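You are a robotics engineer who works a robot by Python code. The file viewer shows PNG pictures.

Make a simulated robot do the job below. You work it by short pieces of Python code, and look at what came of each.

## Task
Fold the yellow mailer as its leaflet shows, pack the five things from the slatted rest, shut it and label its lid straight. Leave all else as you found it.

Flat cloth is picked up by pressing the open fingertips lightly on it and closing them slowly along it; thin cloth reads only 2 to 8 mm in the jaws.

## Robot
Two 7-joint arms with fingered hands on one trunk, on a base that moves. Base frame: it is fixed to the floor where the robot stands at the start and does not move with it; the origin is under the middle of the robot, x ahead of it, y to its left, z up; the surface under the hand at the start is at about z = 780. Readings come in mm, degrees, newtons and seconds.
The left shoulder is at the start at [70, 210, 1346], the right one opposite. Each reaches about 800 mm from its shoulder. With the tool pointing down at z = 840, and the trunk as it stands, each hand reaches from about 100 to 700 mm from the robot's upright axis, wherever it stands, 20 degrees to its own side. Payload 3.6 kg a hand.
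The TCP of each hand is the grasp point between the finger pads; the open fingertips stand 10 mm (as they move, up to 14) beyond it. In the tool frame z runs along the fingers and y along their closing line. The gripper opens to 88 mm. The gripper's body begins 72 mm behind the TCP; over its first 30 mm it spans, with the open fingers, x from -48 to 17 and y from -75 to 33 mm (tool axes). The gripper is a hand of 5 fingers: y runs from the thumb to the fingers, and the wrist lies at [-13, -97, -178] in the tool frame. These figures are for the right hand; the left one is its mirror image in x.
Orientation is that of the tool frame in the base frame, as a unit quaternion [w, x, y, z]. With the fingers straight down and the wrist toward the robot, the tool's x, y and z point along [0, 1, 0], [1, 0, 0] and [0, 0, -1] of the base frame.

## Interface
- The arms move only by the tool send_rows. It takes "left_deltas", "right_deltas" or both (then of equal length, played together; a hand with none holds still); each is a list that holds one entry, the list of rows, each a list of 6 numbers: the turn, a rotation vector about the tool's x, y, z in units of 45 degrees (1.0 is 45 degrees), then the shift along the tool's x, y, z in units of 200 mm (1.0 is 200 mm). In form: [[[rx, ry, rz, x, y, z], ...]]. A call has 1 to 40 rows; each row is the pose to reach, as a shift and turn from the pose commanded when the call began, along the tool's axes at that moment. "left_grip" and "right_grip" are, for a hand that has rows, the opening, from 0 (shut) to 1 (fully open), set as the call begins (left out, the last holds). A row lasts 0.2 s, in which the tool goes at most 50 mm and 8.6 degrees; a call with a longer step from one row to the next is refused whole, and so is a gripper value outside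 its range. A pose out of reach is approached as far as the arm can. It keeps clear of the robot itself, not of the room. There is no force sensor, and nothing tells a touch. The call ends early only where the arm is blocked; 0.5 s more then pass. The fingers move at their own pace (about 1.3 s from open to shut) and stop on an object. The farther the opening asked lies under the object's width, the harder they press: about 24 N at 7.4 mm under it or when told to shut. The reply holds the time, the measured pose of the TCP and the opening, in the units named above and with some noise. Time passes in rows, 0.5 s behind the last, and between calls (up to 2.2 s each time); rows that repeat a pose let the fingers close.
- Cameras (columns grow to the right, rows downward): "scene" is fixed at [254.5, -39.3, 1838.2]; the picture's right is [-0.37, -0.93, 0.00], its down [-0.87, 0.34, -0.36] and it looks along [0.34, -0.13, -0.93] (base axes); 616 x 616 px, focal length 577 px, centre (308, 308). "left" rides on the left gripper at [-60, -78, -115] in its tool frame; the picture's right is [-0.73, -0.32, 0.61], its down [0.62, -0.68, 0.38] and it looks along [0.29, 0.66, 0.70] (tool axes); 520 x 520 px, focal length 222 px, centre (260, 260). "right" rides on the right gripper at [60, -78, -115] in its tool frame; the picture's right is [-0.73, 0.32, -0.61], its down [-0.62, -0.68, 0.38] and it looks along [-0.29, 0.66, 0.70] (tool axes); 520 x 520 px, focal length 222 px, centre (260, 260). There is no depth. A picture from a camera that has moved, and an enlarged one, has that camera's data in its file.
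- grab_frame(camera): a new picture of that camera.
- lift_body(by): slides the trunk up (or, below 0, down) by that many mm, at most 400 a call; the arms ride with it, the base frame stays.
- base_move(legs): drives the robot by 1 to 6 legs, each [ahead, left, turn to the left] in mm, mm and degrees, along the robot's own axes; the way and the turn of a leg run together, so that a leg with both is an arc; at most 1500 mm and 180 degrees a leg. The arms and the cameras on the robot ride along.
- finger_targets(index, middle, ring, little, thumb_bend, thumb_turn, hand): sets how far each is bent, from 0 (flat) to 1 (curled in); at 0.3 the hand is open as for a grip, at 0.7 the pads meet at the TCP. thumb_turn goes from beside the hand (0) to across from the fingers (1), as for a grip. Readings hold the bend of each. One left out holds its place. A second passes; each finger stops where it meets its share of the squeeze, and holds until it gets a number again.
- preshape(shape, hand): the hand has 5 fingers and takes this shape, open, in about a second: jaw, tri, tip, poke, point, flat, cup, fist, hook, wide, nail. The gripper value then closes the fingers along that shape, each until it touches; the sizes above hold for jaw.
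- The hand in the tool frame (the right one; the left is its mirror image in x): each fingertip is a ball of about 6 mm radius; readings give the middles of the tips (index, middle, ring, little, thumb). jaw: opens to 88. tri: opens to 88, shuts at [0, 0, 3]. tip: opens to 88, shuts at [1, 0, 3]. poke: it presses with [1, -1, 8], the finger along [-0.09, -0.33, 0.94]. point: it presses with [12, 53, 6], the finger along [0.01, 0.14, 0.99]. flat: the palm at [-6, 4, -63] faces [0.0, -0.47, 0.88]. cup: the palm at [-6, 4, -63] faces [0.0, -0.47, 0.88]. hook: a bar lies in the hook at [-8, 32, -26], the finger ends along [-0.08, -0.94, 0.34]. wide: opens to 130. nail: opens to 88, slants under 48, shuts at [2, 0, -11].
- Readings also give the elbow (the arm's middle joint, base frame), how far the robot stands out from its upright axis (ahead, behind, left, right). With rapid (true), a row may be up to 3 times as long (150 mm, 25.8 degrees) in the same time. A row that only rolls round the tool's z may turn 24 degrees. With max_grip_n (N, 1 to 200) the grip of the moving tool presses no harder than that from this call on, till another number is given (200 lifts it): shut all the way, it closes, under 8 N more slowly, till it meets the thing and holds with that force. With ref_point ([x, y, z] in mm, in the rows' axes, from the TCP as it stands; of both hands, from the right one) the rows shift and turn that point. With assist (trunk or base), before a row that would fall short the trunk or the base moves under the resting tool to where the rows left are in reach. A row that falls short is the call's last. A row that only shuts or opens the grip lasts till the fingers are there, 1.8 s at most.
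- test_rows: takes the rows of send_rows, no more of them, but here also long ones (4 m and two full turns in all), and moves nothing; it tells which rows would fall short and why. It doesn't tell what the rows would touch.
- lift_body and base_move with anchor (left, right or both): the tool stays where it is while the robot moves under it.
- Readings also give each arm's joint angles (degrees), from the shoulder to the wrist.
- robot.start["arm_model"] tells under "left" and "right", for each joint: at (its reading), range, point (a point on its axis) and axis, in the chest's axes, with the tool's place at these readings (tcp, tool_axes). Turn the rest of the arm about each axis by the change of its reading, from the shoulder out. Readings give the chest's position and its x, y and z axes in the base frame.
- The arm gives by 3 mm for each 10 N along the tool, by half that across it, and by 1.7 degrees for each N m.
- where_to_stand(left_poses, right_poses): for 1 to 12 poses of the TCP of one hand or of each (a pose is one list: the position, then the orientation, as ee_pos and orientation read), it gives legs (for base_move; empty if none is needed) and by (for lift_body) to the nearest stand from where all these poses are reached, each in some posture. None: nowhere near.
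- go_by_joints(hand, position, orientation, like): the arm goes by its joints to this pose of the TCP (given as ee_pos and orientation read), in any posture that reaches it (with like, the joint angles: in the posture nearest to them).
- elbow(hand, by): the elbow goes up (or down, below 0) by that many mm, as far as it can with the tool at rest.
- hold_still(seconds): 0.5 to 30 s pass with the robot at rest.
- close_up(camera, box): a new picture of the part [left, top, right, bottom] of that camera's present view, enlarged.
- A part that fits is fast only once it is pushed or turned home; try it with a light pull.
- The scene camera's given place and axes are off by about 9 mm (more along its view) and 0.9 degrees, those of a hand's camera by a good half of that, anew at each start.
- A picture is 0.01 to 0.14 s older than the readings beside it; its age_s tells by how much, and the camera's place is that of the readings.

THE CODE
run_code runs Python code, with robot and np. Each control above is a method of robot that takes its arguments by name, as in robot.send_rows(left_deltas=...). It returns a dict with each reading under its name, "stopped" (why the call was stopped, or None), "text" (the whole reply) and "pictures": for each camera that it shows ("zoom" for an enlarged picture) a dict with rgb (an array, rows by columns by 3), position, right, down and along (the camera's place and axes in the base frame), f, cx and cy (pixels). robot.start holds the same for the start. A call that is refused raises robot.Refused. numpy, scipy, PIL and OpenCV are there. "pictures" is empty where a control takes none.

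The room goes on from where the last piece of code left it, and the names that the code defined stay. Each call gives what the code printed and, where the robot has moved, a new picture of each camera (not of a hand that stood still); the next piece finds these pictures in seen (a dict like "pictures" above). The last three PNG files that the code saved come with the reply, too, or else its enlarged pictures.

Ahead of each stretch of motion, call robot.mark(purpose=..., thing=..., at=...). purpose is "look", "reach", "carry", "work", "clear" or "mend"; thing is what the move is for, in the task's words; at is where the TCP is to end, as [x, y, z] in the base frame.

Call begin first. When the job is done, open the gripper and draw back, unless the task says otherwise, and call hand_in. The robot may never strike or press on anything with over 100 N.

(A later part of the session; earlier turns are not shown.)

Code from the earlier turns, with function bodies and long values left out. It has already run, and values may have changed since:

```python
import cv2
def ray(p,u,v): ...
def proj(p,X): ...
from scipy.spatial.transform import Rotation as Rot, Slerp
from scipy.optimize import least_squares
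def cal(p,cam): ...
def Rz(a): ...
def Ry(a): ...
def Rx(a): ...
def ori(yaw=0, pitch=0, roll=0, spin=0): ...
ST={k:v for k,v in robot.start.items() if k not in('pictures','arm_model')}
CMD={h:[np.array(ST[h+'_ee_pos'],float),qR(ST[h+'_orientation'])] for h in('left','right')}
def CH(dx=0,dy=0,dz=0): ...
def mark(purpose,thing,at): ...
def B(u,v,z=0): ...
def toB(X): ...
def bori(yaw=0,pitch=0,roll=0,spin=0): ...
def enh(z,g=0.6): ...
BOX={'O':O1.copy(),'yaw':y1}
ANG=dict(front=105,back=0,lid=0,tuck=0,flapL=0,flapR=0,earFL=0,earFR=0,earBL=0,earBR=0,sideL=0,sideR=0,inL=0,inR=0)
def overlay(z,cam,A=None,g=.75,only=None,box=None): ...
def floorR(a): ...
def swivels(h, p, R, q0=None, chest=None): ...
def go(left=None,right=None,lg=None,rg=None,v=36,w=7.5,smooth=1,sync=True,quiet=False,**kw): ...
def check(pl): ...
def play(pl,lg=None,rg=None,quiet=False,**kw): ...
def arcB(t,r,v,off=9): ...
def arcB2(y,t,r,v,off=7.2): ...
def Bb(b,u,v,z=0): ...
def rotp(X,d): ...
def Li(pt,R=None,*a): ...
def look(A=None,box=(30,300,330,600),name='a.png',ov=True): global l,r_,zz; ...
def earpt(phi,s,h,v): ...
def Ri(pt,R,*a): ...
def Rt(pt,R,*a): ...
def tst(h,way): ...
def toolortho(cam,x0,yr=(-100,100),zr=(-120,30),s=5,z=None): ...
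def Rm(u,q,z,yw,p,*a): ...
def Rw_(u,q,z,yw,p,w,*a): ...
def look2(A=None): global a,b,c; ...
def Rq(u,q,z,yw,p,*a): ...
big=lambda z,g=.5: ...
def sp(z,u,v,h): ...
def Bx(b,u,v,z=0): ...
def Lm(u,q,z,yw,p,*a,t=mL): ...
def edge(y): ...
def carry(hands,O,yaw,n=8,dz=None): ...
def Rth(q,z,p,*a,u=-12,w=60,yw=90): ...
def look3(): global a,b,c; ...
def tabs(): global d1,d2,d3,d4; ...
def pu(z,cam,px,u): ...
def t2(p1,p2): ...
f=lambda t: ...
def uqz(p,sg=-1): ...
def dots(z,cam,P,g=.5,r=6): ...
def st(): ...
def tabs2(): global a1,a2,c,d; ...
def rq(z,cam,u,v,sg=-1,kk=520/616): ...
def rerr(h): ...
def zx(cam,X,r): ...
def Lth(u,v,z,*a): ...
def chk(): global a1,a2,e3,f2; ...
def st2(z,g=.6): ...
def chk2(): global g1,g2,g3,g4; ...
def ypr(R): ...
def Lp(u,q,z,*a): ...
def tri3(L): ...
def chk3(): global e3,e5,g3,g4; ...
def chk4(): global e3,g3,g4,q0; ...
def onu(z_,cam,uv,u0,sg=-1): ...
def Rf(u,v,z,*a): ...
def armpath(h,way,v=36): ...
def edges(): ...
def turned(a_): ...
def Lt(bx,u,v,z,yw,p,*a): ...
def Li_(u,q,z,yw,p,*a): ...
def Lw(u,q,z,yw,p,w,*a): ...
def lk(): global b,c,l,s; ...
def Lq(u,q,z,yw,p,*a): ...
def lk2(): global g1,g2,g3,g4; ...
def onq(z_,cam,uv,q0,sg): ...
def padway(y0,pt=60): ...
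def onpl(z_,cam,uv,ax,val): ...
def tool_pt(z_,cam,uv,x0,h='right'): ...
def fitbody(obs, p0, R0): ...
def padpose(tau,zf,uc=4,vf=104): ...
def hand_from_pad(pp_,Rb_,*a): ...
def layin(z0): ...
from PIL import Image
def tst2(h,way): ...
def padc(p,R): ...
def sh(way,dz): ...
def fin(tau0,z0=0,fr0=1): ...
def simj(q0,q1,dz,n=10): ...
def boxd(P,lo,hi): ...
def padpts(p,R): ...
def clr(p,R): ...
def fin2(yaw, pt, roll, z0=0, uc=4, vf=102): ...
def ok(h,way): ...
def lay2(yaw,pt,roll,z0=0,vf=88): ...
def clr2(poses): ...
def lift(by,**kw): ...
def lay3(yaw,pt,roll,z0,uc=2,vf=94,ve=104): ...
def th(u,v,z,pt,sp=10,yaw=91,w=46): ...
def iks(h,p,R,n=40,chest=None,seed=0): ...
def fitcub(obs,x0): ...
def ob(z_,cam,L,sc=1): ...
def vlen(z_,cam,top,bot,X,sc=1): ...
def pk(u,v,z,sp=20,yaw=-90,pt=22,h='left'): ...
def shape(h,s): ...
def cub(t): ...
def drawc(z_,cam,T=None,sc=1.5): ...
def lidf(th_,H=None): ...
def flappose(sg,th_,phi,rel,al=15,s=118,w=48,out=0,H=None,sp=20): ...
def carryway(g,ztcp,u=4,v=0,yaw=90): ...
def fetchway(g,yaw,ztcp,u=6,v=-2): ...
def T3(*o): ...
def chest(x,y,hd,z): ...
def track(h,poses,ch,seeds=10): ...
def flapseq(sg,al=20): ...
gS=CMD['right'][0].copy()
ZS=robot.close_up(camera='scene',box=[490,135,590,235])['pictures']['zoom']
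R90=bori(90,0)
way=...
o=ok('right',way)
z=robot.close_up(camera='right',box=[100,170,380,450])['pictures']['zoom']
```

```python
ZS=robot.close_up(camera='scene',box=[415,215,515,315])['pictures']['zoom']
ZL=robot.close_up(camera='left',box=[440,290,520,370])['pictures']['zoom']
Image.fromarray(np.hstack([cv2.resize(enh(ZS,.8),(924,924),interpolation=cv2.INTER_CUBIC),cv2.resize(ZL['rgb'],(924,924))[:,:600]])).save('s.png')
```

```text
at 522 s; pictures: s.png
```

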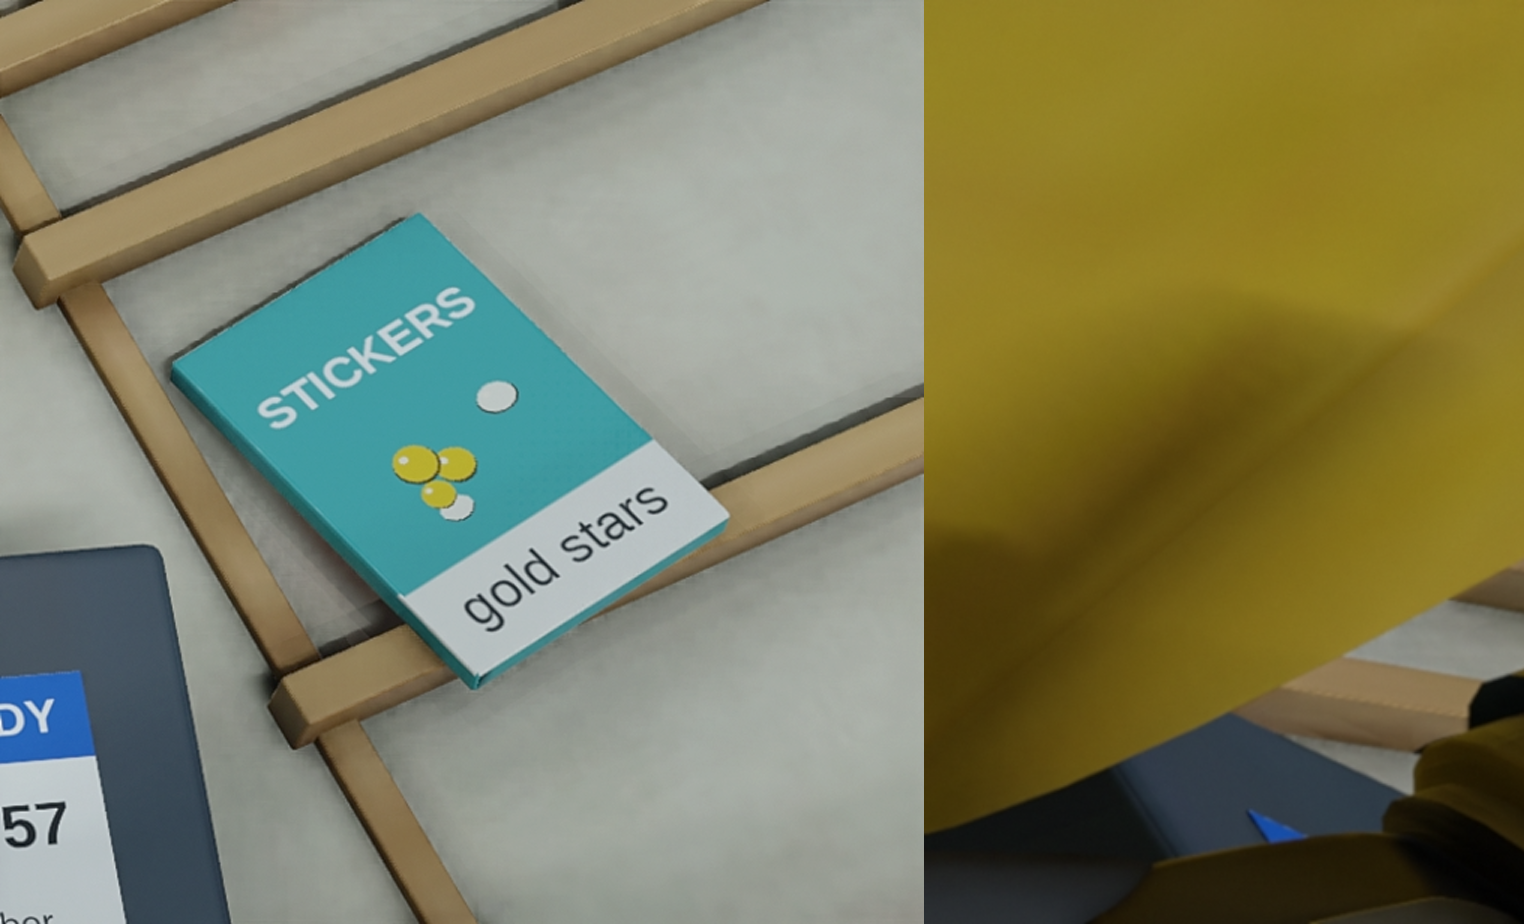

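```python
s9=616/924
cs=[((174,360),(48,34.4)),((421,212),(48,-34.4)),((729,515),(-48,-34.4)),((479,675),(-48,34.4))]
slat=[onpl(ZS,'scene',(u*s9,v*s9),2,798.5) for u,v in[(285,677),(924,399),(313,718),(924,440)]]; print('slat',np.round(slat,1))
rail=[onpl(ZS,'scene',(u*s9,v*s9),2,789) for u,v in[(103,283),(318,655),(68,297),(280,668)]]; print('rail',np.round(rail,1))
def fitst(obs,w0):
    def f(w):
        R=Rz(w[3])@Ry(w[4])@Rx(w[5]); out=[]
        for z_,cam,uv,X in obs:
            k_=z_['rgb'].shape[0]/616; o,d_=ray(cal(z_,cam),uv[0]*k_,uv[1]*k_); d_=d_/np.linalg.norm(d_); out+=list(np.cross(w[:3]+R@np.array([X[0]*w[6],X[1]*w[7],2.95])-o,d_))
        out+=[((w[:3]+R@np.array([48,b,-2.95]))[2]-779.7)*.7 for b in(-34,34)]
        X=[w[:3]+R@np.array([a,0,-2.95]) for a in(-48,48)]; out.append((np.interp(slat[0][0]+1,[X[0][0],X[1][0]],[X[0][2],X[1][2]])-798.5)*.7)
        return np.array(out+[(w[6]-1)*30,(w[7]-1)*30])
    s_=least_squares(f,w0); print(s_.x.round(2),abs(s_.fun).max().round(1)); return s_.x
obsS=[(ZS,'scene',(u*s9,v*s9),X) for (u,v),X in cs]
SW=fitst(obsS,[585,-510,792,10,12,0,1,1]); RS=Rz(SW[3])@Ry(SW[4])@Rx(SW[5])
print([ (SW[:3]+RS@np.array([a,b,0])).round(1) for _,(a,b) in cs])
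for sg in(1,-1):
    Rg=RS@ori(90*sg,0); g=SW[:3]+RS@np.array([-14,0,0]); s_=iks('right',g,Rg,n=20); print(sg,[(round(m_),q.round(0).tolist()) for m_,q,el in s_[:4]])
    way=[(B(6,-3,95),bori(90,0),26),(B(2,-72,120),bori(88,2),42),((450,-300,910),ori(90 if sg>0 else 50,0),42),((520,-450,900),ori(95 if sg>0 else -20,0),42),(g+[0,0,45],Rg,36),(g,Rg,12)]
    print(ok('right',way))
Image.new('RGB',(8,8)).save('s.png')
```

```text
slat [[ 546.2 -453.2  798.5]
 [ 551.4 -609.4  798.5]
 [ 535.6 -454.4  798.5]
 [ 542.9 -604.6  798.5]]
rail [[ 647.  -463.1  789. ]
 [ 550.7 -465.8  789. ]
 [ 646.8 -454.5  789. ]
 [ 551.1 -457.   789. ]]
[ 582.61 -512.25  793.07   10.06   12.22    0.12    1.04    0.98] 1.2
[array([ 622.8, -470.2,  783. ]), array([ 634.8, -537.9,  782.8]), array([ 542.4, -554.3,  803.2]), array([ 530.4, -486.6,  803.3])]
1 [(18, [66.0, 58.0, -118.0, 56.0, -27.0, 63.0, 68.0]), (18, [66.0, 58.0, -118.0, 56.0, -28.0, 63.0, 68.0]), (16, [58.0, 59.0, -103.0, 56.0, 142.0, -65.0, -108.0]), (13, [51.0, 60.0, -89.0, 56.0, -46.0, 68.0, 75.0])]
OK
-1 [(4, [80.0, -19.0, 133.0, 86.0, 36.0, 26.0, -106.0]), (3, [78.0, -20.0, 131.0, 86.0, 40.0, 27.0, -109.0]), (2, [77.0, 49.0, -128.0, 86.0, 68.0, -79.0, 145.0]), (2, [76.0, 49.0, -127.0, 86.0, 67.0, -79.0, 145.0])]
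 row 11, 12, 13, 14, 15, 16, 17, 18, 19, 20, 21, 22, 23, 24, 25, 26, 27, 28, 29, 30, 31 (row 11: joint 6, 7 at its end (1 is at the shoulder); short by 18.0 mm an
at 522 s; pictures: scene, s.png
```

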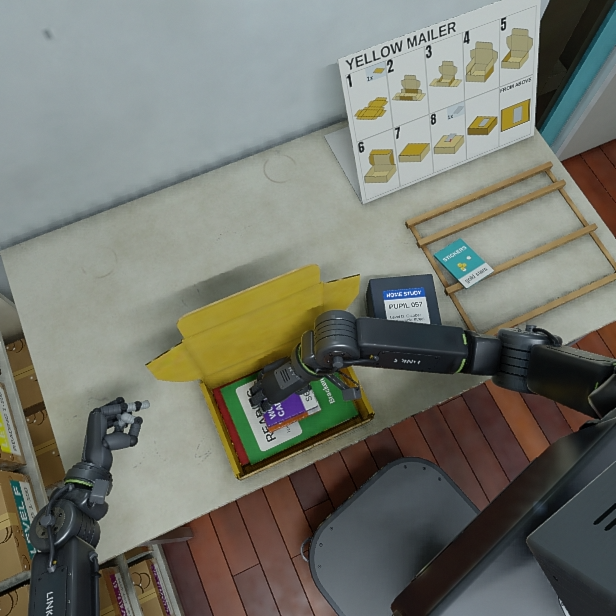

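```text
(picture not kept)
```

```python
Rg=RS@ori(90,0)
def gs(al,lat,up): return SW[:3]+RS@np.array([al,lat,up])
mark('mend','STICKERS',gs(-14,-15,0))
go(right=[(B(6,-2,75),bori(90,0),20),(B(2,-72,120),bori(88,2),42),((450,-300,910),ori(90,0),44),((525,-460,895),ori(96,0,-5),42),(gs(-14,-5,45),Rg,34)],w=8)
shape('right','jaw')
z=robot.close_up(camera='right',box=[130,170,380,420])['pictures']['zoom']; ZA=z
im=cv2.resize(enh(z,.8),None,fx=2,fy=2,interpolation=cv2.INTER_CUBIC); uv=proj(cal(z,'right'),np.array([gs(a*SW[6],b*SW[7],2.95) for _,(a,b) in cs]))*2
cv2.polylines(im,[np.round((uv-.5)*8).astype(np.int32)],True,(255,0,0),1,cv2.LINE_AA,3); Image.fromarray(im).save('s.png')
```

```text
right at [ 580.2 -518.1  842. ] err [ 0.8  -0.11  2.  ] 0.2 deg w 79.7 q [ 32.  61. -48.  64. -69.  80.  88.] elbow [ 376. -644. 1126.]
t 526.5 chest [67.2, -253.9, 1258.9]
right jaw None 87.6 [[5.6, 50.4, 1.9], [-9.1, 49.8, 2.1], [-22.7, 50.4, 0.5], [-35.8, 45.9, -14.8], [-0.2, -50.5, 0.4]]
at 527 s; pictures: scene, right, s.png
```

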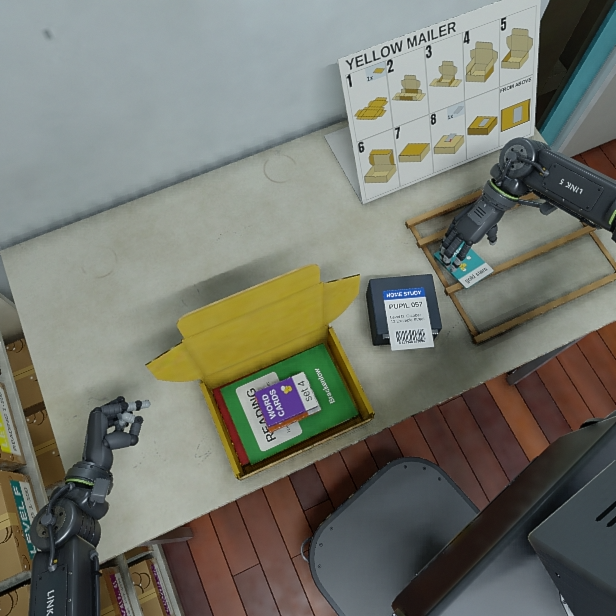

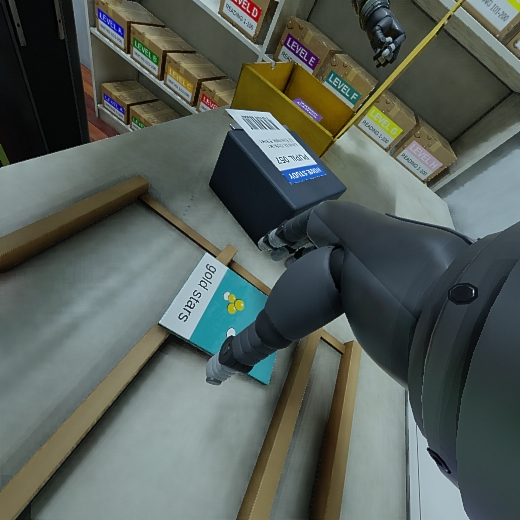

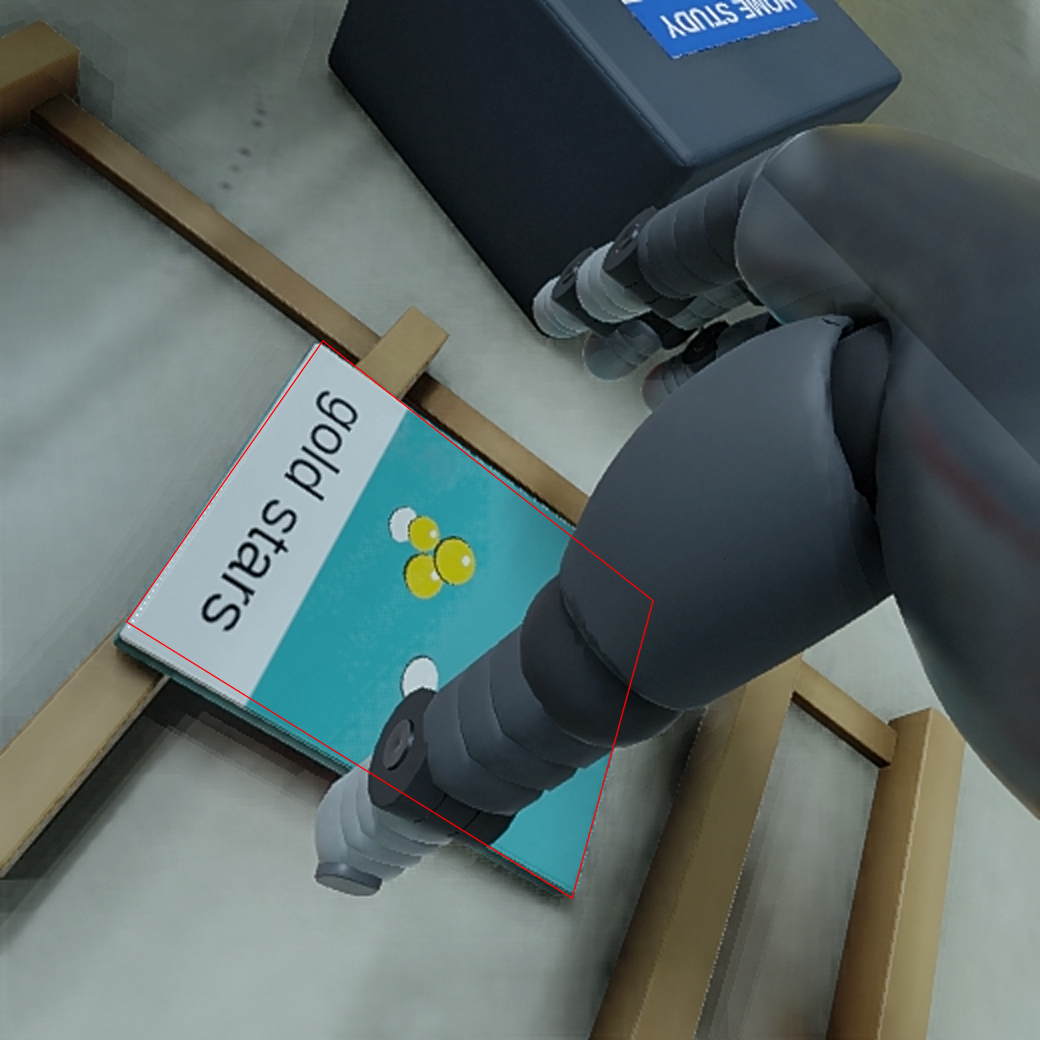

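```python
go(right=[(gs(-14,-6,16),Rg,16),(gs(-14,-6.5,4),Rg,8),(gs(-14,-16,-2),Rg,7)])
go(right=[(gs(-14,-16,-2),Rg)],rg=56/88,max_grip_n=12)
print(ST['right_width'],ST['right_fingertips'])
go(right=[(gs(-14,-16,-2)+[0,0,24],Rg,8)])
print(ST['right_width'],ST['right_fingertips'])
z=robot.close_up(camera='right',box=[130,170,380,420])['pictures']['zoom']; ZA=z
ZS=robot.close_up(camera='scene',box=[425,210,525,310])['pictures']['zoom']
Image.fromarray(np.hstack([cv2.resize(z['rgb'],(616,616)),ZS['rgb']])).save('s.png')
```

```text
right at [ 570.  -529.9  795.2] err [-1.51  0.57  1.16] 0.1 deg w 87.6 q [ 36.  58. -62.  54. -62.  75.  78.] elbow [ 387. -629. 1120.]
t 529.1 chest [68.4, -254.5, 1257.7]
right at [ 570.  -529.9  795.4] err [-1.51  0.57  1.36] 0.2 deg w 73.0 q [ 36.  58. -62.  54. -62.  75.  78.] elbow [ 387. -629. 1120.]
t 530.5 chest [68.4, -254.3, 1257.7]
73.0 [[5.1, 42.7, 4.2], [-9.4, 40.2, 2.9], [-22.2, 40.8, 2.0], [-35.7, 39.1, -11.9], [1.1, -37.1, 2.7]]
right at [ 571.2 -531.   817.3] err [-0.31 -0.53 -0.74] 0.1 deg w 73.0 q [ 37.  62. -61.  60. -61.  76.  82.] elbow [ 379. -647. 1130.]
t 532.0 chest [68.5, -254.5, 1257.7]
73.0 [[5.1, 42.7, 4.2], [-8.7, 40.2, 4.5], [-24.0, 41.2, 0.1], [-35.7, 39.1, -11.9], [0.2, -38.3, 3.3]]
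at 532 s; pictures: scene, right, s.png
```

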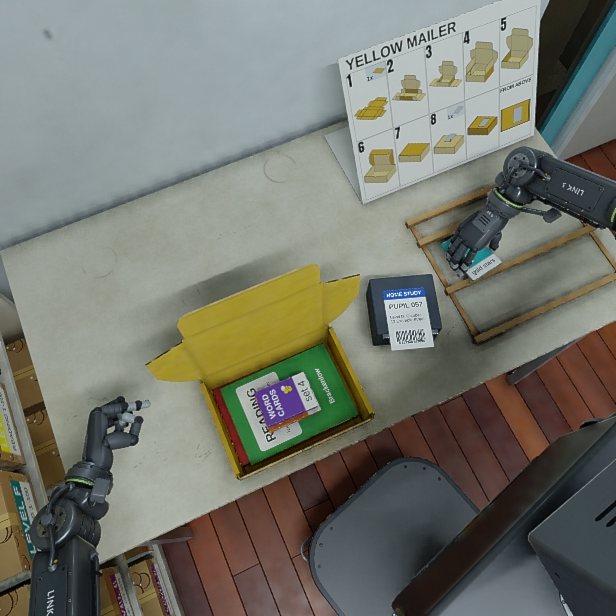

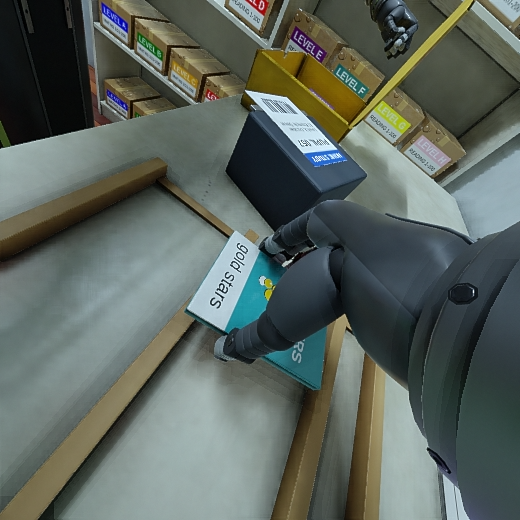

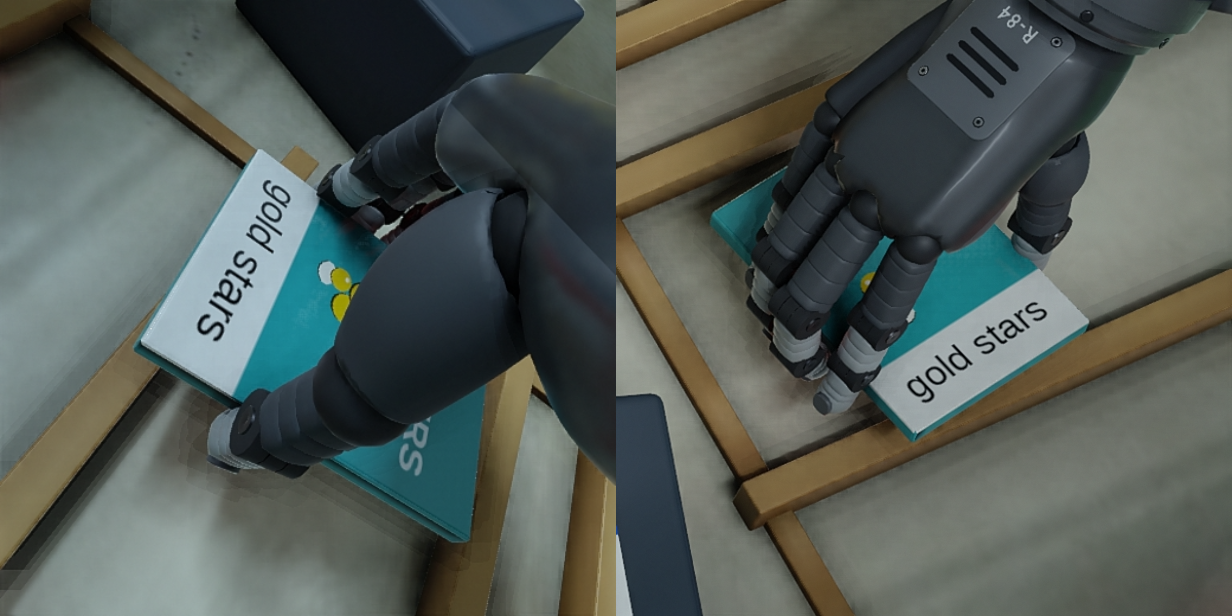

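```python
mark('carry','STICKERS',B(-8,0,57))
R90=bori(90,0)
way=[((565,-525,880),ori(98,0,-9),22),((510,-440,905),ori(95,0,-4),32),((445,-300,905),ori(92,0),34),(B(-8,-72,115),R90,34),(B(-8,-3,95),R90,28),(B(-8,0,68),R90,18),(B(-8,0,57),R90,7)]
print(ok('right',way))
go(right=way,w=6.5)
print(ST['right_width'],ST['right_fingertips'])
z=robot.close_up(camera='right',box=[100,170,380,450])['pictures']['zoom']; ZA=z
Image.fromarray(z['rgb']).save('s.png')
```

```text
OK
right at [442.5 -85.9 841. ] err [-0.77 -1.03  1.6 ] 0.2 deg w 73.0 q [  31.   21.  -60.   99. -133.   60.  164.] elbow [ 379. -468. 1010.]
t 537.5 chest [66.2, -250.8, 1258.8]
73.0 [[5.1, 42.7, 4.2], [-8.7, 40.2, 4.5], [-24.0, 41.2, 0.1], [-35.7, 39.1, -11.9], [1.3, -36.4, 2.6]]
at 538 s; pictures: scene, right, s.png
```

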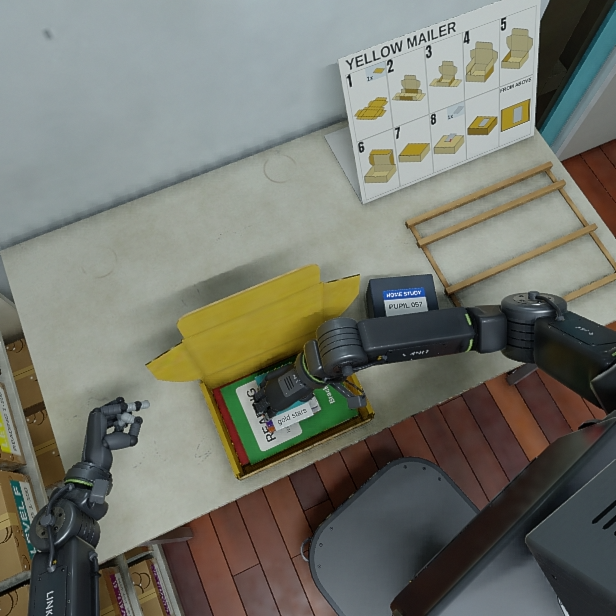

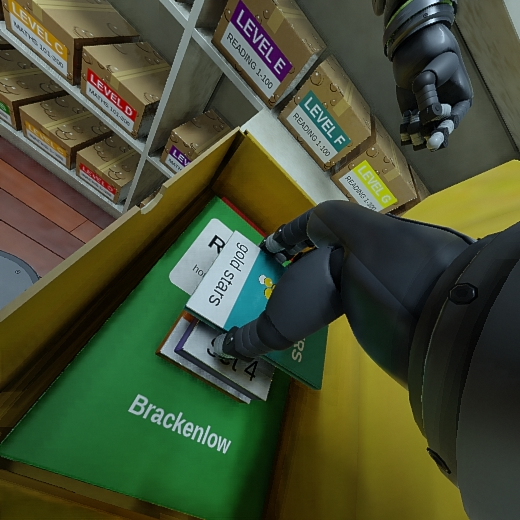

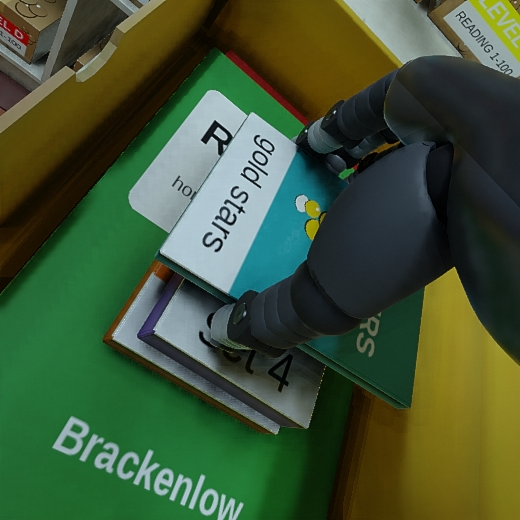

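```python
mark('clear','STICKERS',B(-8,0,100))
go(right=[(B(-8,0,58),R90)],rg=.98)
lift(43)
def tuckpose(th_,phi,rel,v=0,d=48,out=0,H=None,sp=20):
    H,es,n=lidf(th_,H); f=np.radians(phi); p_=np.radians(phi-rel)
    et=es*np.cos(f)+n*np.sin(f); z=-(es*np.cos(p_)+n*np.sin(p_)); y=-n*np.cos(p_)+es*np.sin(p_)
    return (B(*(H+es*165+et*(d+out)+[0,v,0]-z*2.5)),Rz(BOX['yaw'])@np.c_[np.cross(y,z),y,z],sp)
TS=[tuckpose(94,0,-15,out=40),tuckpose(94,0,-15)]+[tuckpose(94-3*f_,112*f_,-15+42*f_) for f_ in np.linspace(0,1,7)[1:]]
for nm,h,S in(('tuck L','left',TS),('tuck R','right',TS),('flapL','left',flapseq(1)),('flapR','right',flapseq(-1))):
    b=track(h,S,CH(),seeds=16); print(nm,None if b is None else (round(b[1]),round(b[2],1)))
    if b is not None:
        for q,el in list(zip(b[4],b[3]))[::3]: print('    ',q.round(0),el.round(0))
print(ST['left_joint angles'],ST['right_joint angles'])
z=robot.close_up(camera='scene',box=[130,240,390,500])['pictures']['zoom']; Z1=z
Image.fromarray(overlay(z,'scene')).save('s.png')
```

```text
right at [441.9 -85.5 839.7] err [-1.37 -0.63 -0.7 ] 0.2 deg w 85.7 q [  31.   21.  -60.   99. -133.   60.  164.] elbow [ 379. -468. 1010.]
t 539.1 chest [66.2, -250.7, 1258.8]
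None [67.5, -251.8, 1300.7]
sync left 14 shift [ 0.    0.05 -0.09] 0.01 deg rms 0.42
sync right 14 shift [-0.38 -0.23  0.29] 0.07 deg rms 0.47
tuck L (1, np.float64(269.9))
     [ 102.   29. -110.  116. -137.   63.  -91.] [ 292.  172. 1351.]
     [ 115.    5. -146.  129. -163.   80.  -31.] [ 337.   68. 1408.]
     [ 107.  -22. -146.  138. -163.   80.    8.] [ 366.  -70. 1358.]
tuck R (1, np.float64(224.0))
     [ 121.    1. -129.  106. -113.   70.  -53.] [ 449. -330. 1446.]
     [ 121.  -22. -143.  110. -121.   80.  -18.] [ 393. -229. 1425.]
     [ 100.  -22. -146.   93. -117.   80.    5.] [ 421. -221. 1325.]
flapL (11, np.float64(0.0))
     [ 27.  45. -37.  74. 131. -40. -12.] [ 123.  202. 1108.]
     [ 29.  59. -63. 101. 126.   7.  10.] [  83.  237. 1150.]
     [ 38.  55. -86. 118. 147.  60.   3.] [ 112.  231. 1145.]
     [ 12.  46. -70. 110. 115.  65.  19.] [  57.  179. 1075.]
flapR (12, np.float64(0.0))
     [  2.  62. -45. 120. 134.  28.  -8.] [ 302. -671. 1139.]
     [  5.  47. -56. 125. 137.  62. -18.] [ 295. -616. 1076.]
     [-18.  -0. -36. 117. 107.  65. -31.] [ 120. -436. 1002.]
     [-23.  -8. -36.  99.  74.  66.   5.] [  85. -406. 1015.]
[45.3, 63.3, -73.8, 85.1, -8.8, 28.0, 141.7] [30.7, 21.2, -60.6, 98.9, -133.3, 60.0, 163.5]
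at 540 s; pictures: scene, right, left, s.png
```

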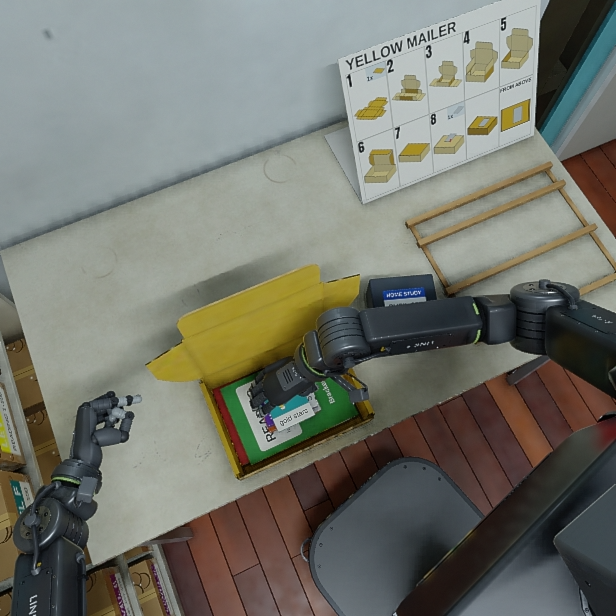

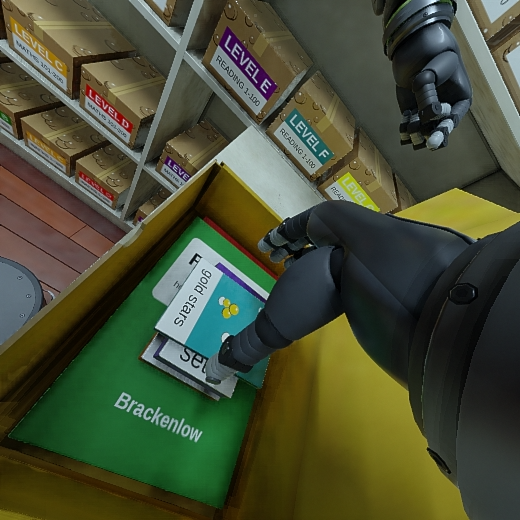

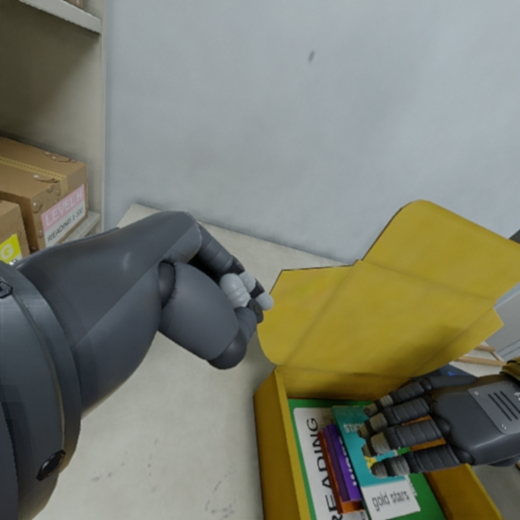

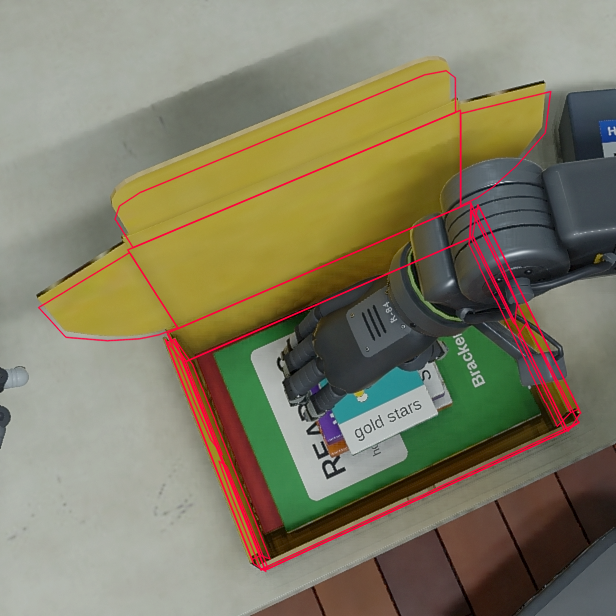

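```python
for al in(10,20,30):
    SL=flapseq(1,al); print('L',al,ok('left',SL))
    SR=flapseq(-1,al); Rr=SR[0][1]
    pre=[(B(-8,-30,150),bori(75,5),36),(B(10,-190,200),(Slerp([0,1],Rot.from_matrix([bori(75,5),Rr]))(.6)).as_matrix(),36)]
    print('R',al,ok('right',pre+SR[:2]),'|',ok('right',pre+SR))
Image.new('RGB',(8,8)).save('s.png')
```

```text
L 10 OK
R 10  row 15, 16, 17, 18, 19, 20 (row 15: the arm would meet the robot's body; short by 12.0 mm and 7.0 degrees; another posture of the arm reaches the last pose; with |  row 15, 16, 17, 18, 19, 20, 21, 22, 23, 24, 25, 26, 27, 28, 29, 30, 31, 32, 33 (row 15: the arm would meet the robot's body; short by 13.0 mm and 7.0 degrees; an
L 20 OK
R 20  row 14, 15, 16, 17, 18, 19 (row 14: the arm would meet the robot's body; short by 16.0 mm and 7.0 degrees; another posture of the arm reaches the last pose; with |  row 14, 15, 16, 17, 18, 19, 20, 21, 22, 23, 24, 25, 26, 27, 28, 29, 30, 31, 32, 33 (row 14: the arm would meet the robot's body; short by 12.0 mm and 5.0 degrees
L 30 OK
R 30  row 13, 14, 15, 16, 17, 18, 19 (row 13: the arm would meet the robot's body; short by 5.0 mm and 2.0 degrees; another posture of the arm reaches the last pose; w |  row 13, 14, 15, 16, 17, 18, 19, 20, 21, 22, 23, 24, 25, 26, 27, 28, 29, 30, 31, 32 (row 13: the arm would meet the robot's body; short by 16.0 mm and 7.0 degrees
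at 540 s; pictures: scene, s.png
```

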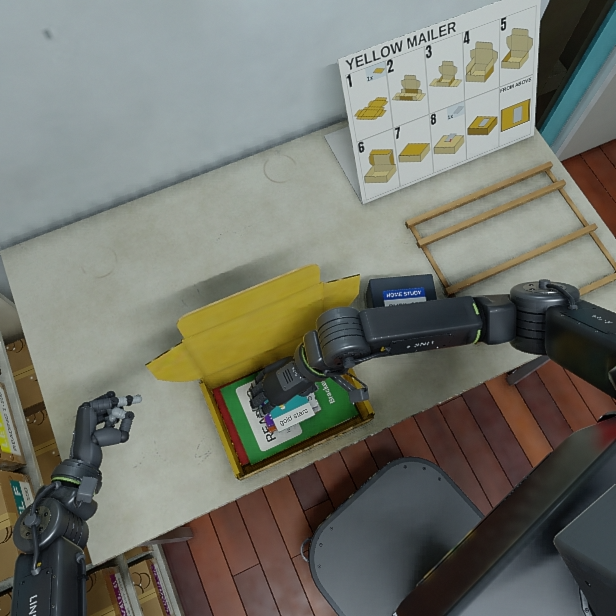

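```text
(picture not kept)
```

```python
TIPR=np.array([2.5,-.9,1.9])
def rp(P,R,sp=20): return (B(*P)-R@TIPR,R,sp)
def flappt(sg,th_,phi,s=115,w=50,off=7.7,H=None):
    H,es,n=lidf(th_,H); f=np.radians(phi); vv=np.array([0,sg,0.]); ew=vv*np.cos(f)+n*np.sin(f); m=-n*np.cos(f)+vv*np.sin(f)
    return H+vv*113.5+es*s+ew*w+m*off
def tuckpt(th_,phi,d,v,off=7.7,H=None):
    H,es,n=lidf(th_,H); f=np.radians(phi); et=es*np.cos(f)+n*np.sin(f); m=-n*np.cos(f)+es*np.sin(f)
    return H+es*165+et*d+m*off+[0,v,0]
H0=np.array([89.9,0,74.8]); H1=np.array([86,0,75.])
# tool orientation: yaw 90 family; roll>0 tips the finger toward the robot
preR=[(B(-8,-25,135),bori(90,8),30),rp((30,-190,205),bori(88,22,5),40),rp((100,-222,215),bori(88,28,14),36),rp(flappt(-1,94,0,off=24)+[0,-12,6],bori(88,30,16),26)]
arcR=[rp(flappt(-1,94-4*f_,96*f_),bori(88-10*f_,30+18*f_,16-16*f_)) for f_ in np.linspace(0,1,7)]
tiltR=[rp(flappt(-1,90-32*f_,96-2*f_,H=H0+(H1-H0)*min(1,f_*2)),bori(78,48,0)) for f_ in np.linspace(0,1,4)[1:]]
tk=[rp(flappt(-1,58,94,H=H1,off=30)+[0,0,10],bori(80,45,5)),rp(tuckpt(58,0,52,-135,off=22,H=H1),bori(88,38,12)),rp(tuckpt(58,0,52,-80,off=20,H=H1),bori(90,38,12))]
tk+=[rp(tuckpt(58,112*f_,52-16*f_,-80+20*f_,H=H1),bori(90-15*f_,38-8*f_,12-20*f_)) for f_ in np.linspace(0,1,8)]
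cl=[rp(tuckpt(58-44*f_,112-8*f_,36-6*f_,-60,H=H1),bori(75,30,-8-12*f_)) for f_ in np.linspace(0,1,5)[1:]]
print(ok('right',preR)); print(ok('right',preR+arcR)); print(ok('right',preR+arcR+tiltR)); print(ok('right',preR+arcR+tiltR+tk)); print(ok('right',preR+arcR+tiltR+tk+cl))
d=bori(88,30,16)@np.array([-.09,-.33,.94]); print(Rz(-BOX['yaw'])@d)
Image.new('RGB',(8,8)).save('s.png')
```

```text
OK
OK
OK
OK
OK
[-0.17  0.18 -0.97]
at 540 s; pictures: scene, s.png
```

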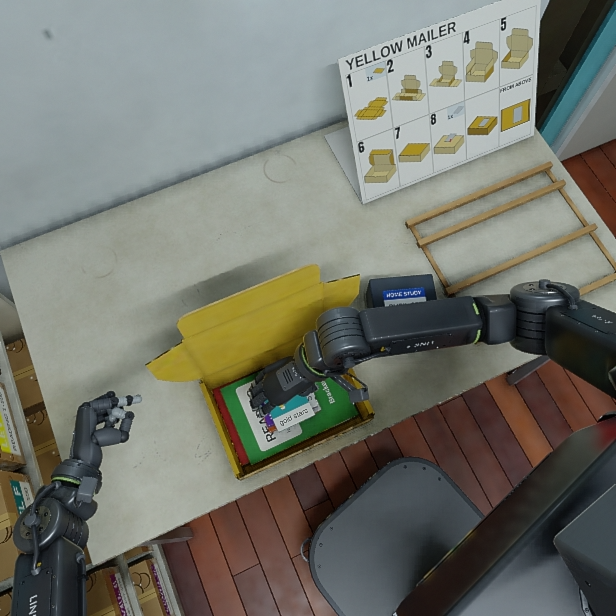

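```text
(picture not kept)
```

```python
ZL=robot.close_up(camera='left',box=[240,160,520,440])['pictures']['zoom']
Image.fromarray(np.hstack([cv2.resize(overlay(ZL,'left'),(924,924),interpolation=cv2.INTER_CUBIC),cv2.resize(overlay(Z1,'scene'),(924,924),interpolation=cv2.INTER_CUBIC)])).save('s.png')
```

```text
at 540 s; pictures: s.png
```

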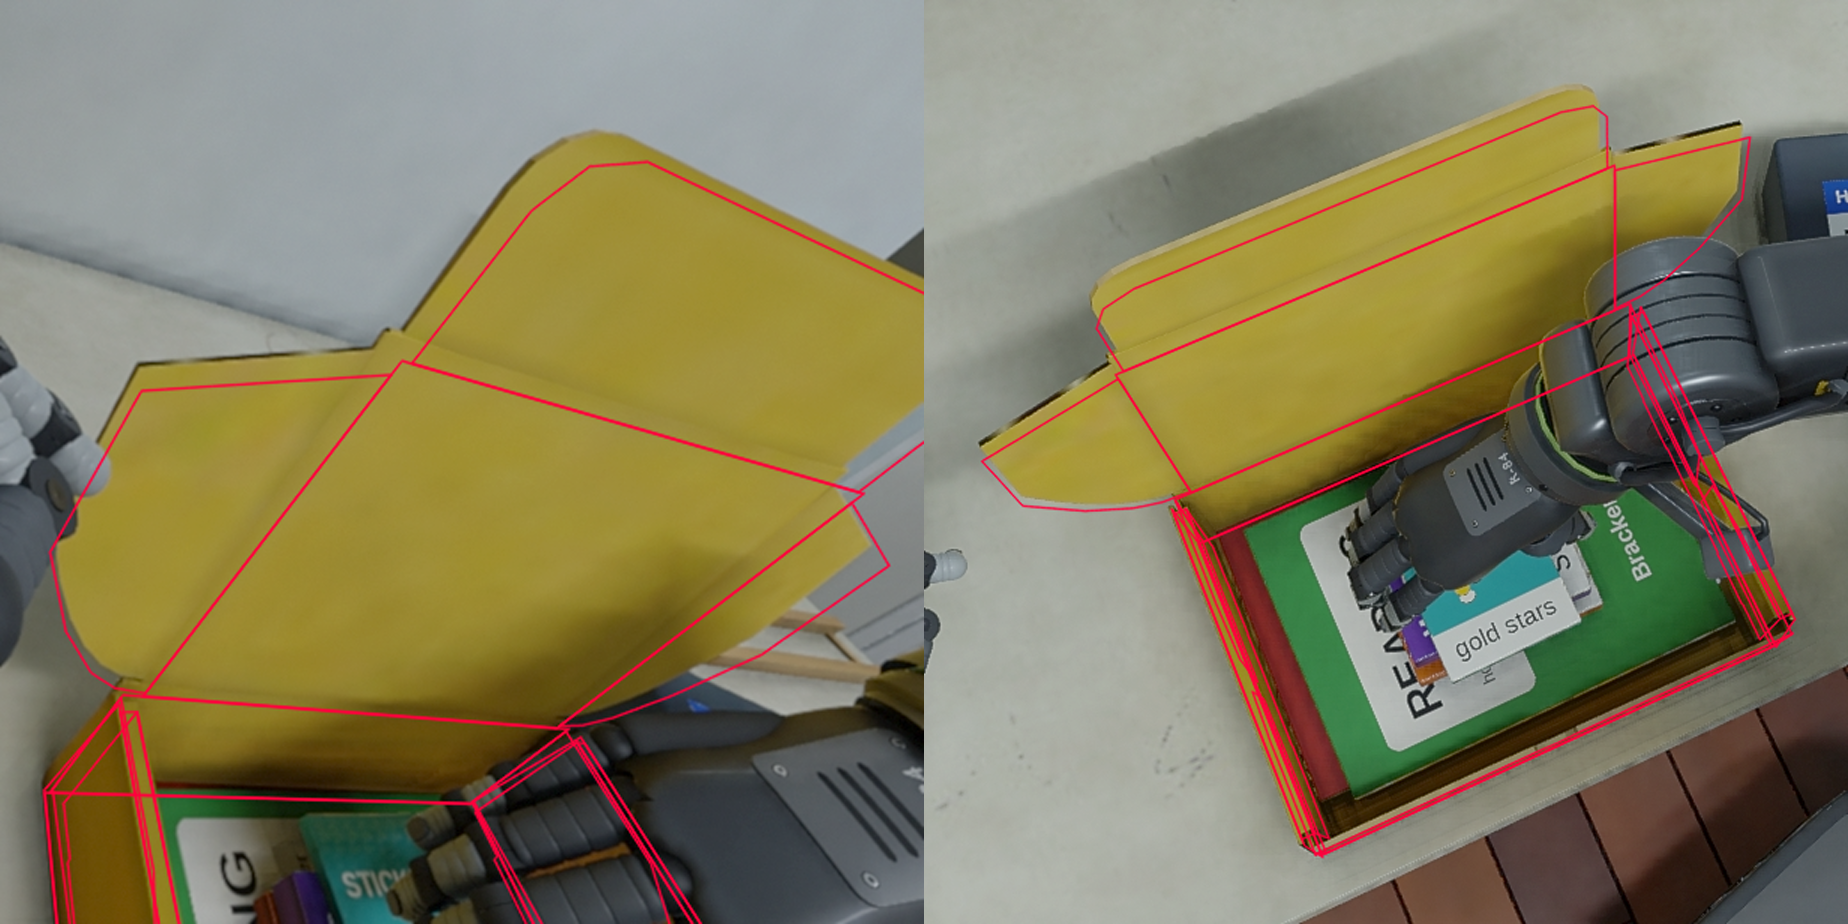

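```python
for n_,a,b in[('flapL top',(137,366),(56,445)),('lid TL',(386,330),(184,358)),('flapR top',(868,545),(817,126)),('lid TR',(847,470),(688,152)),('flapL mid',(56,541),(97,497)),('back TL',(116,678),(250,494)),('tuckL',(598,131),(196,262))]:
    r=tri3([(ZL,'left',a[0]*s9,a[1]*s9),(Z1,'scene',b[0]*s9,b[1]*s9)]); print(n_,toB(r[0]).round(1),r[1])
Image.new('RGB',(8,8)).save('s.png')
```

```text
flapL top [106.4 179.2 211.5] [1.2, 1.2]
lid TL [109.2 114.6 241.7] [1.5, 1.5]
flapR top [ 106.5 -178.3  211.4] [1.5, 1.5]
lid TR [ 108.  -114.1  241.7] [2.1, 2.1]
flapL mid [ 97.6 178.8 147.9] [0.4, 0.4]
back TL [ 95.3 122.2  72.8] [1.9, 1.9]
tuckL [118.8  92.  307.4] [1.5, 1.5]
at 540 s; pictures: s.png
```

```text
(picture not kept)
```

```python
TH0=97; H0=np.array([90,0,75.]); AL=20
pinL=flappose(1,TH0,0,-12,al=AL,H=H0)
mark('reach','yellow mailer (lid flaps)',pinL[0])
shape('left','jaw'); shape('right','poke')
preR=[(B(-8,-25,135),bori(90,8),30),rp((30,-195,205),bori(88,22,5),40),rp((100,-226,215),bori(88,28,14),36),rp(flappt(-1,TH0,0,off=26,H=H0)+[0,-22,8],bori(88,30,16),26),rp(flappt(-1,TH0,0,off=14,H=H0),bori(88,30,16),14)]
p1,R1,_=flappose(1,TH0,0,-12,al=AL,H=H0,out=38)
preL=[(p1+B(-12,14,0)-B(0,0,0),R1,10),(p1,R1,8)]
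go(left=preL,right=preR,lg=.36,max_grip_n=200,w=7)
print(ST['left_width'],ST['left_fingertips'],ST['right_fingertips'][0])
ZL=robot.close_up(camera='left',box=[160,130,420,390])['pictures']['zoom']
Z1=robot.close_up(camera='scene',box=[110,230,390,510])['pictures']['zoom']
ANG.update(back=85.5,lid=-2.5)
Image.fromarray(np.hstack([cv2.resize(overlay(ZL,'left'),(616,616)),overlay(Z1,'scene')])).save('s.png')
```

```text
left jaw None 80.4 [[-4.1, 45.1, 3.8], [9.6, 45.7, 3.7], [24.2, 42.2, 1.2], [36.7, 38.7, -11.7], [-0.2, -48.5, 1.6]]
right poke None 0.0 [[1.2, 3.1, 2.6], [-7.5, -3.4, -37.1], [-21.0, -5.7, -41.6], [-32.4, -7.3, -46.9], [7.7, 1.1, -33.6]]
left at [548.9 117.1 989. ] err [-1.27 -1.18  0.69] 0.2 deg w 31.1 q [ 52.  53. -79.  70. -11.  36. 151.] elbow [ 157.  238. 1178.]
right at [ 577.6 -244.9  970.7] err [ 0.16 -0.99 -0.57] 0.3 deg w 0.0 q [ 31.  42. -38.  79. -62.  67. 110.] elbow [ 392. -570. 1106.]
t 546.9 chest [68.5, -254.0, 1301.6]
31.1 [[-4.9, 22.3, 3.1], [8.9, 22.0, 4.7], [23.1, 22.1, -0.1], [36.5, 23.9, -9.7], [0.4, -23.2, 3.3]] [2.5, -0.1, 3.5]
at 547 s; pictures: scene, right, left, s.png
```

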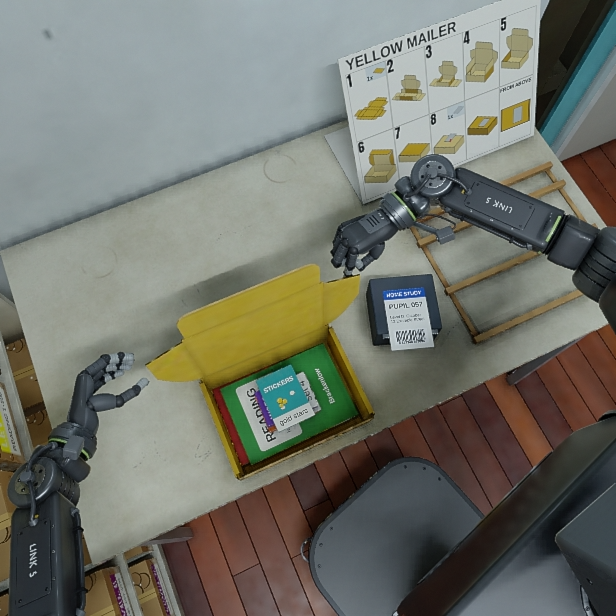

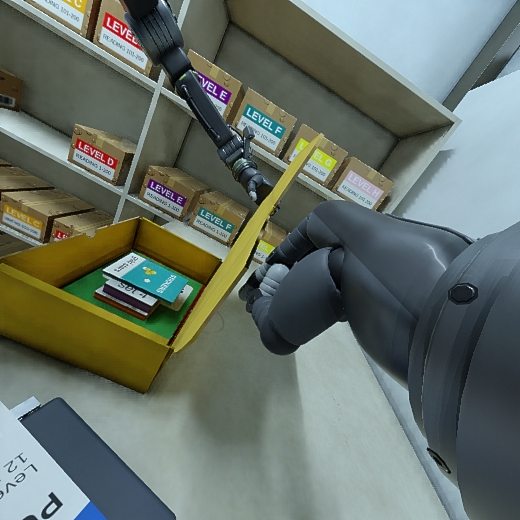

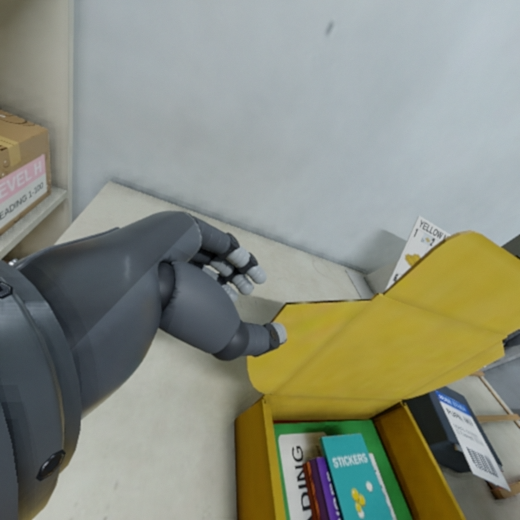

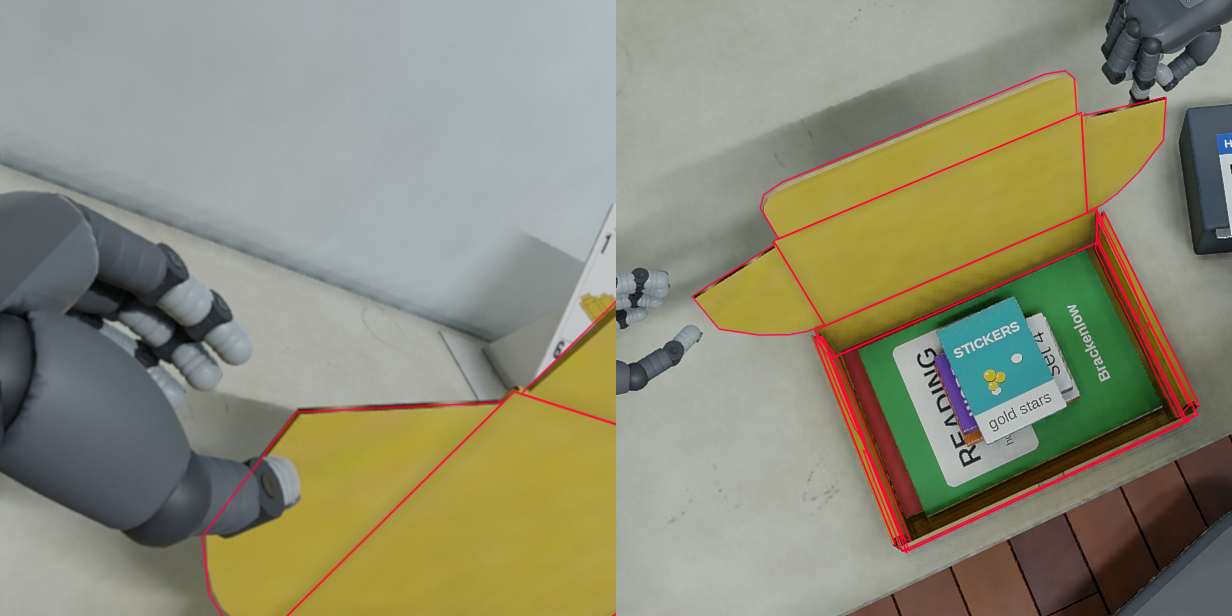

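```python
def ease(n): 
    t=np.linspace(0,1,n+1)[1:]; return .45*t+.55*(.5-.5*np.cos(np.pi*t))
go(left=[flappose(1,TH0,0,-12,al=AL,H=H0,sp=14)],right=[rp(flappt(-1,TH0,0,off=9,H=H0),bori(88,30,16),6)])
go(left=[CMD['left']],lg=0,max_grip_n=10)
print(ST['left_width'],ST['left_fingertips'])
PHI=96
def st1(f_): return dict(left=flappose(1,TH0,PHI*f_,-12+36*f_,al=AL,H=H0)[:2],right=rp(flappt(-1,TH0,PHI*f_,H=H0),bori(88-10*f_,30+18*f_,16-16*f_))[:2])
def st2_(f_):
    th_=TH0+(58-TH0)*f_; H=H0+(H1-H0)*min(1,f_*1.6)
    return dict(left=flappose(1,th_,PHI-2*f_,24,al=AL+10*f_,H=H)[:2],right=rp(flappt(-1,th_,PHI-2*f_,H=H),bori(78,48,0))[:2])
def mk(states): return {h:[s[h] for s in states] for h in states[0]}
A1=[st1(f_) for f_ in ease(14)]; A2=[st2_(f_) for f_ in ease(10)]
check(mk(A1+A2))
assert 0.5<ST['left_width']<7
mark('work','yellow mailer (lid flaps)',A1[-1]['left'][0])
play(mk(A1))
print(ST['left_width'],ST['left_fingertips'])
ANG.update(flapL=PHI,flapR=PHI)
Z1=robot.close_up(camera='scene',box=[140,240,400,500])['pictures']['zoom']
Image.fromarray(np.hstack([Z1['rgb'],overlay(Z1,'scene')])).save('s.png')
```

```text
left at [550.4  81.9 976.4] err [ 0.63 -0.64  0.99] 0.2 deg w 31.1 q [ 50.  51. -79.  75. -11.  30. 149.] elbow [ 157.  233. 1167.]
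right at [ 573.2 -244.7  971. ] err [ 0.72 -0.62 -0.88] 0.3 deg w 0.0 q [ 30.  42. -38.  81. -62.  66. 111.] elbow [ 386. -571. 1106.]
t 548.5 chest [68.5, -254.2, 1301.6]
left at [550.4  81.8 976.3] err [ 0.63 -0.74  0.89] 0.2 deg w 0.6 q [ 50.  51. -79.  75. -11.  30. 149.] elbow [ 157.  233. 1167.]
t 550.8 chest [68.6, -254.3, 1301.6]
0.6 [[-4.8, 4.7, 3.1], [8.7, 4.2, 3.7], [24.5, 3.8, 1.3], [36.4, 2.1, -10.5], [0.0, -6.5, 2.4]]
left at [501.6  27.7 981.8] err [-0.9   1.28  0.41] 0.6 deg w 1.9 q [  9.  37. -46. 121. -25. -66. 150.] elbow [  74.  144. 1050.]
right at [ 511.8 -201.8  979.8] err [ 0.55 -1.87  0.16] 0.3 deg w 0.0 q [  0.  39. -24. 107. -62.  33.  95.] elbow [ 279. -600. 1055.]
t 554.2 chest [66.8, -253.6, 1300.1]
1.9 [[-3.7, 3.0, 2.1], [8.6, 5.8, 4.6], [23.0, 9.4, 2.1], [35.9, 1.0, -10.2], [2.2, -9.8, 2.2]]
at 554 s; pictures: scene, right, left, s.png
```

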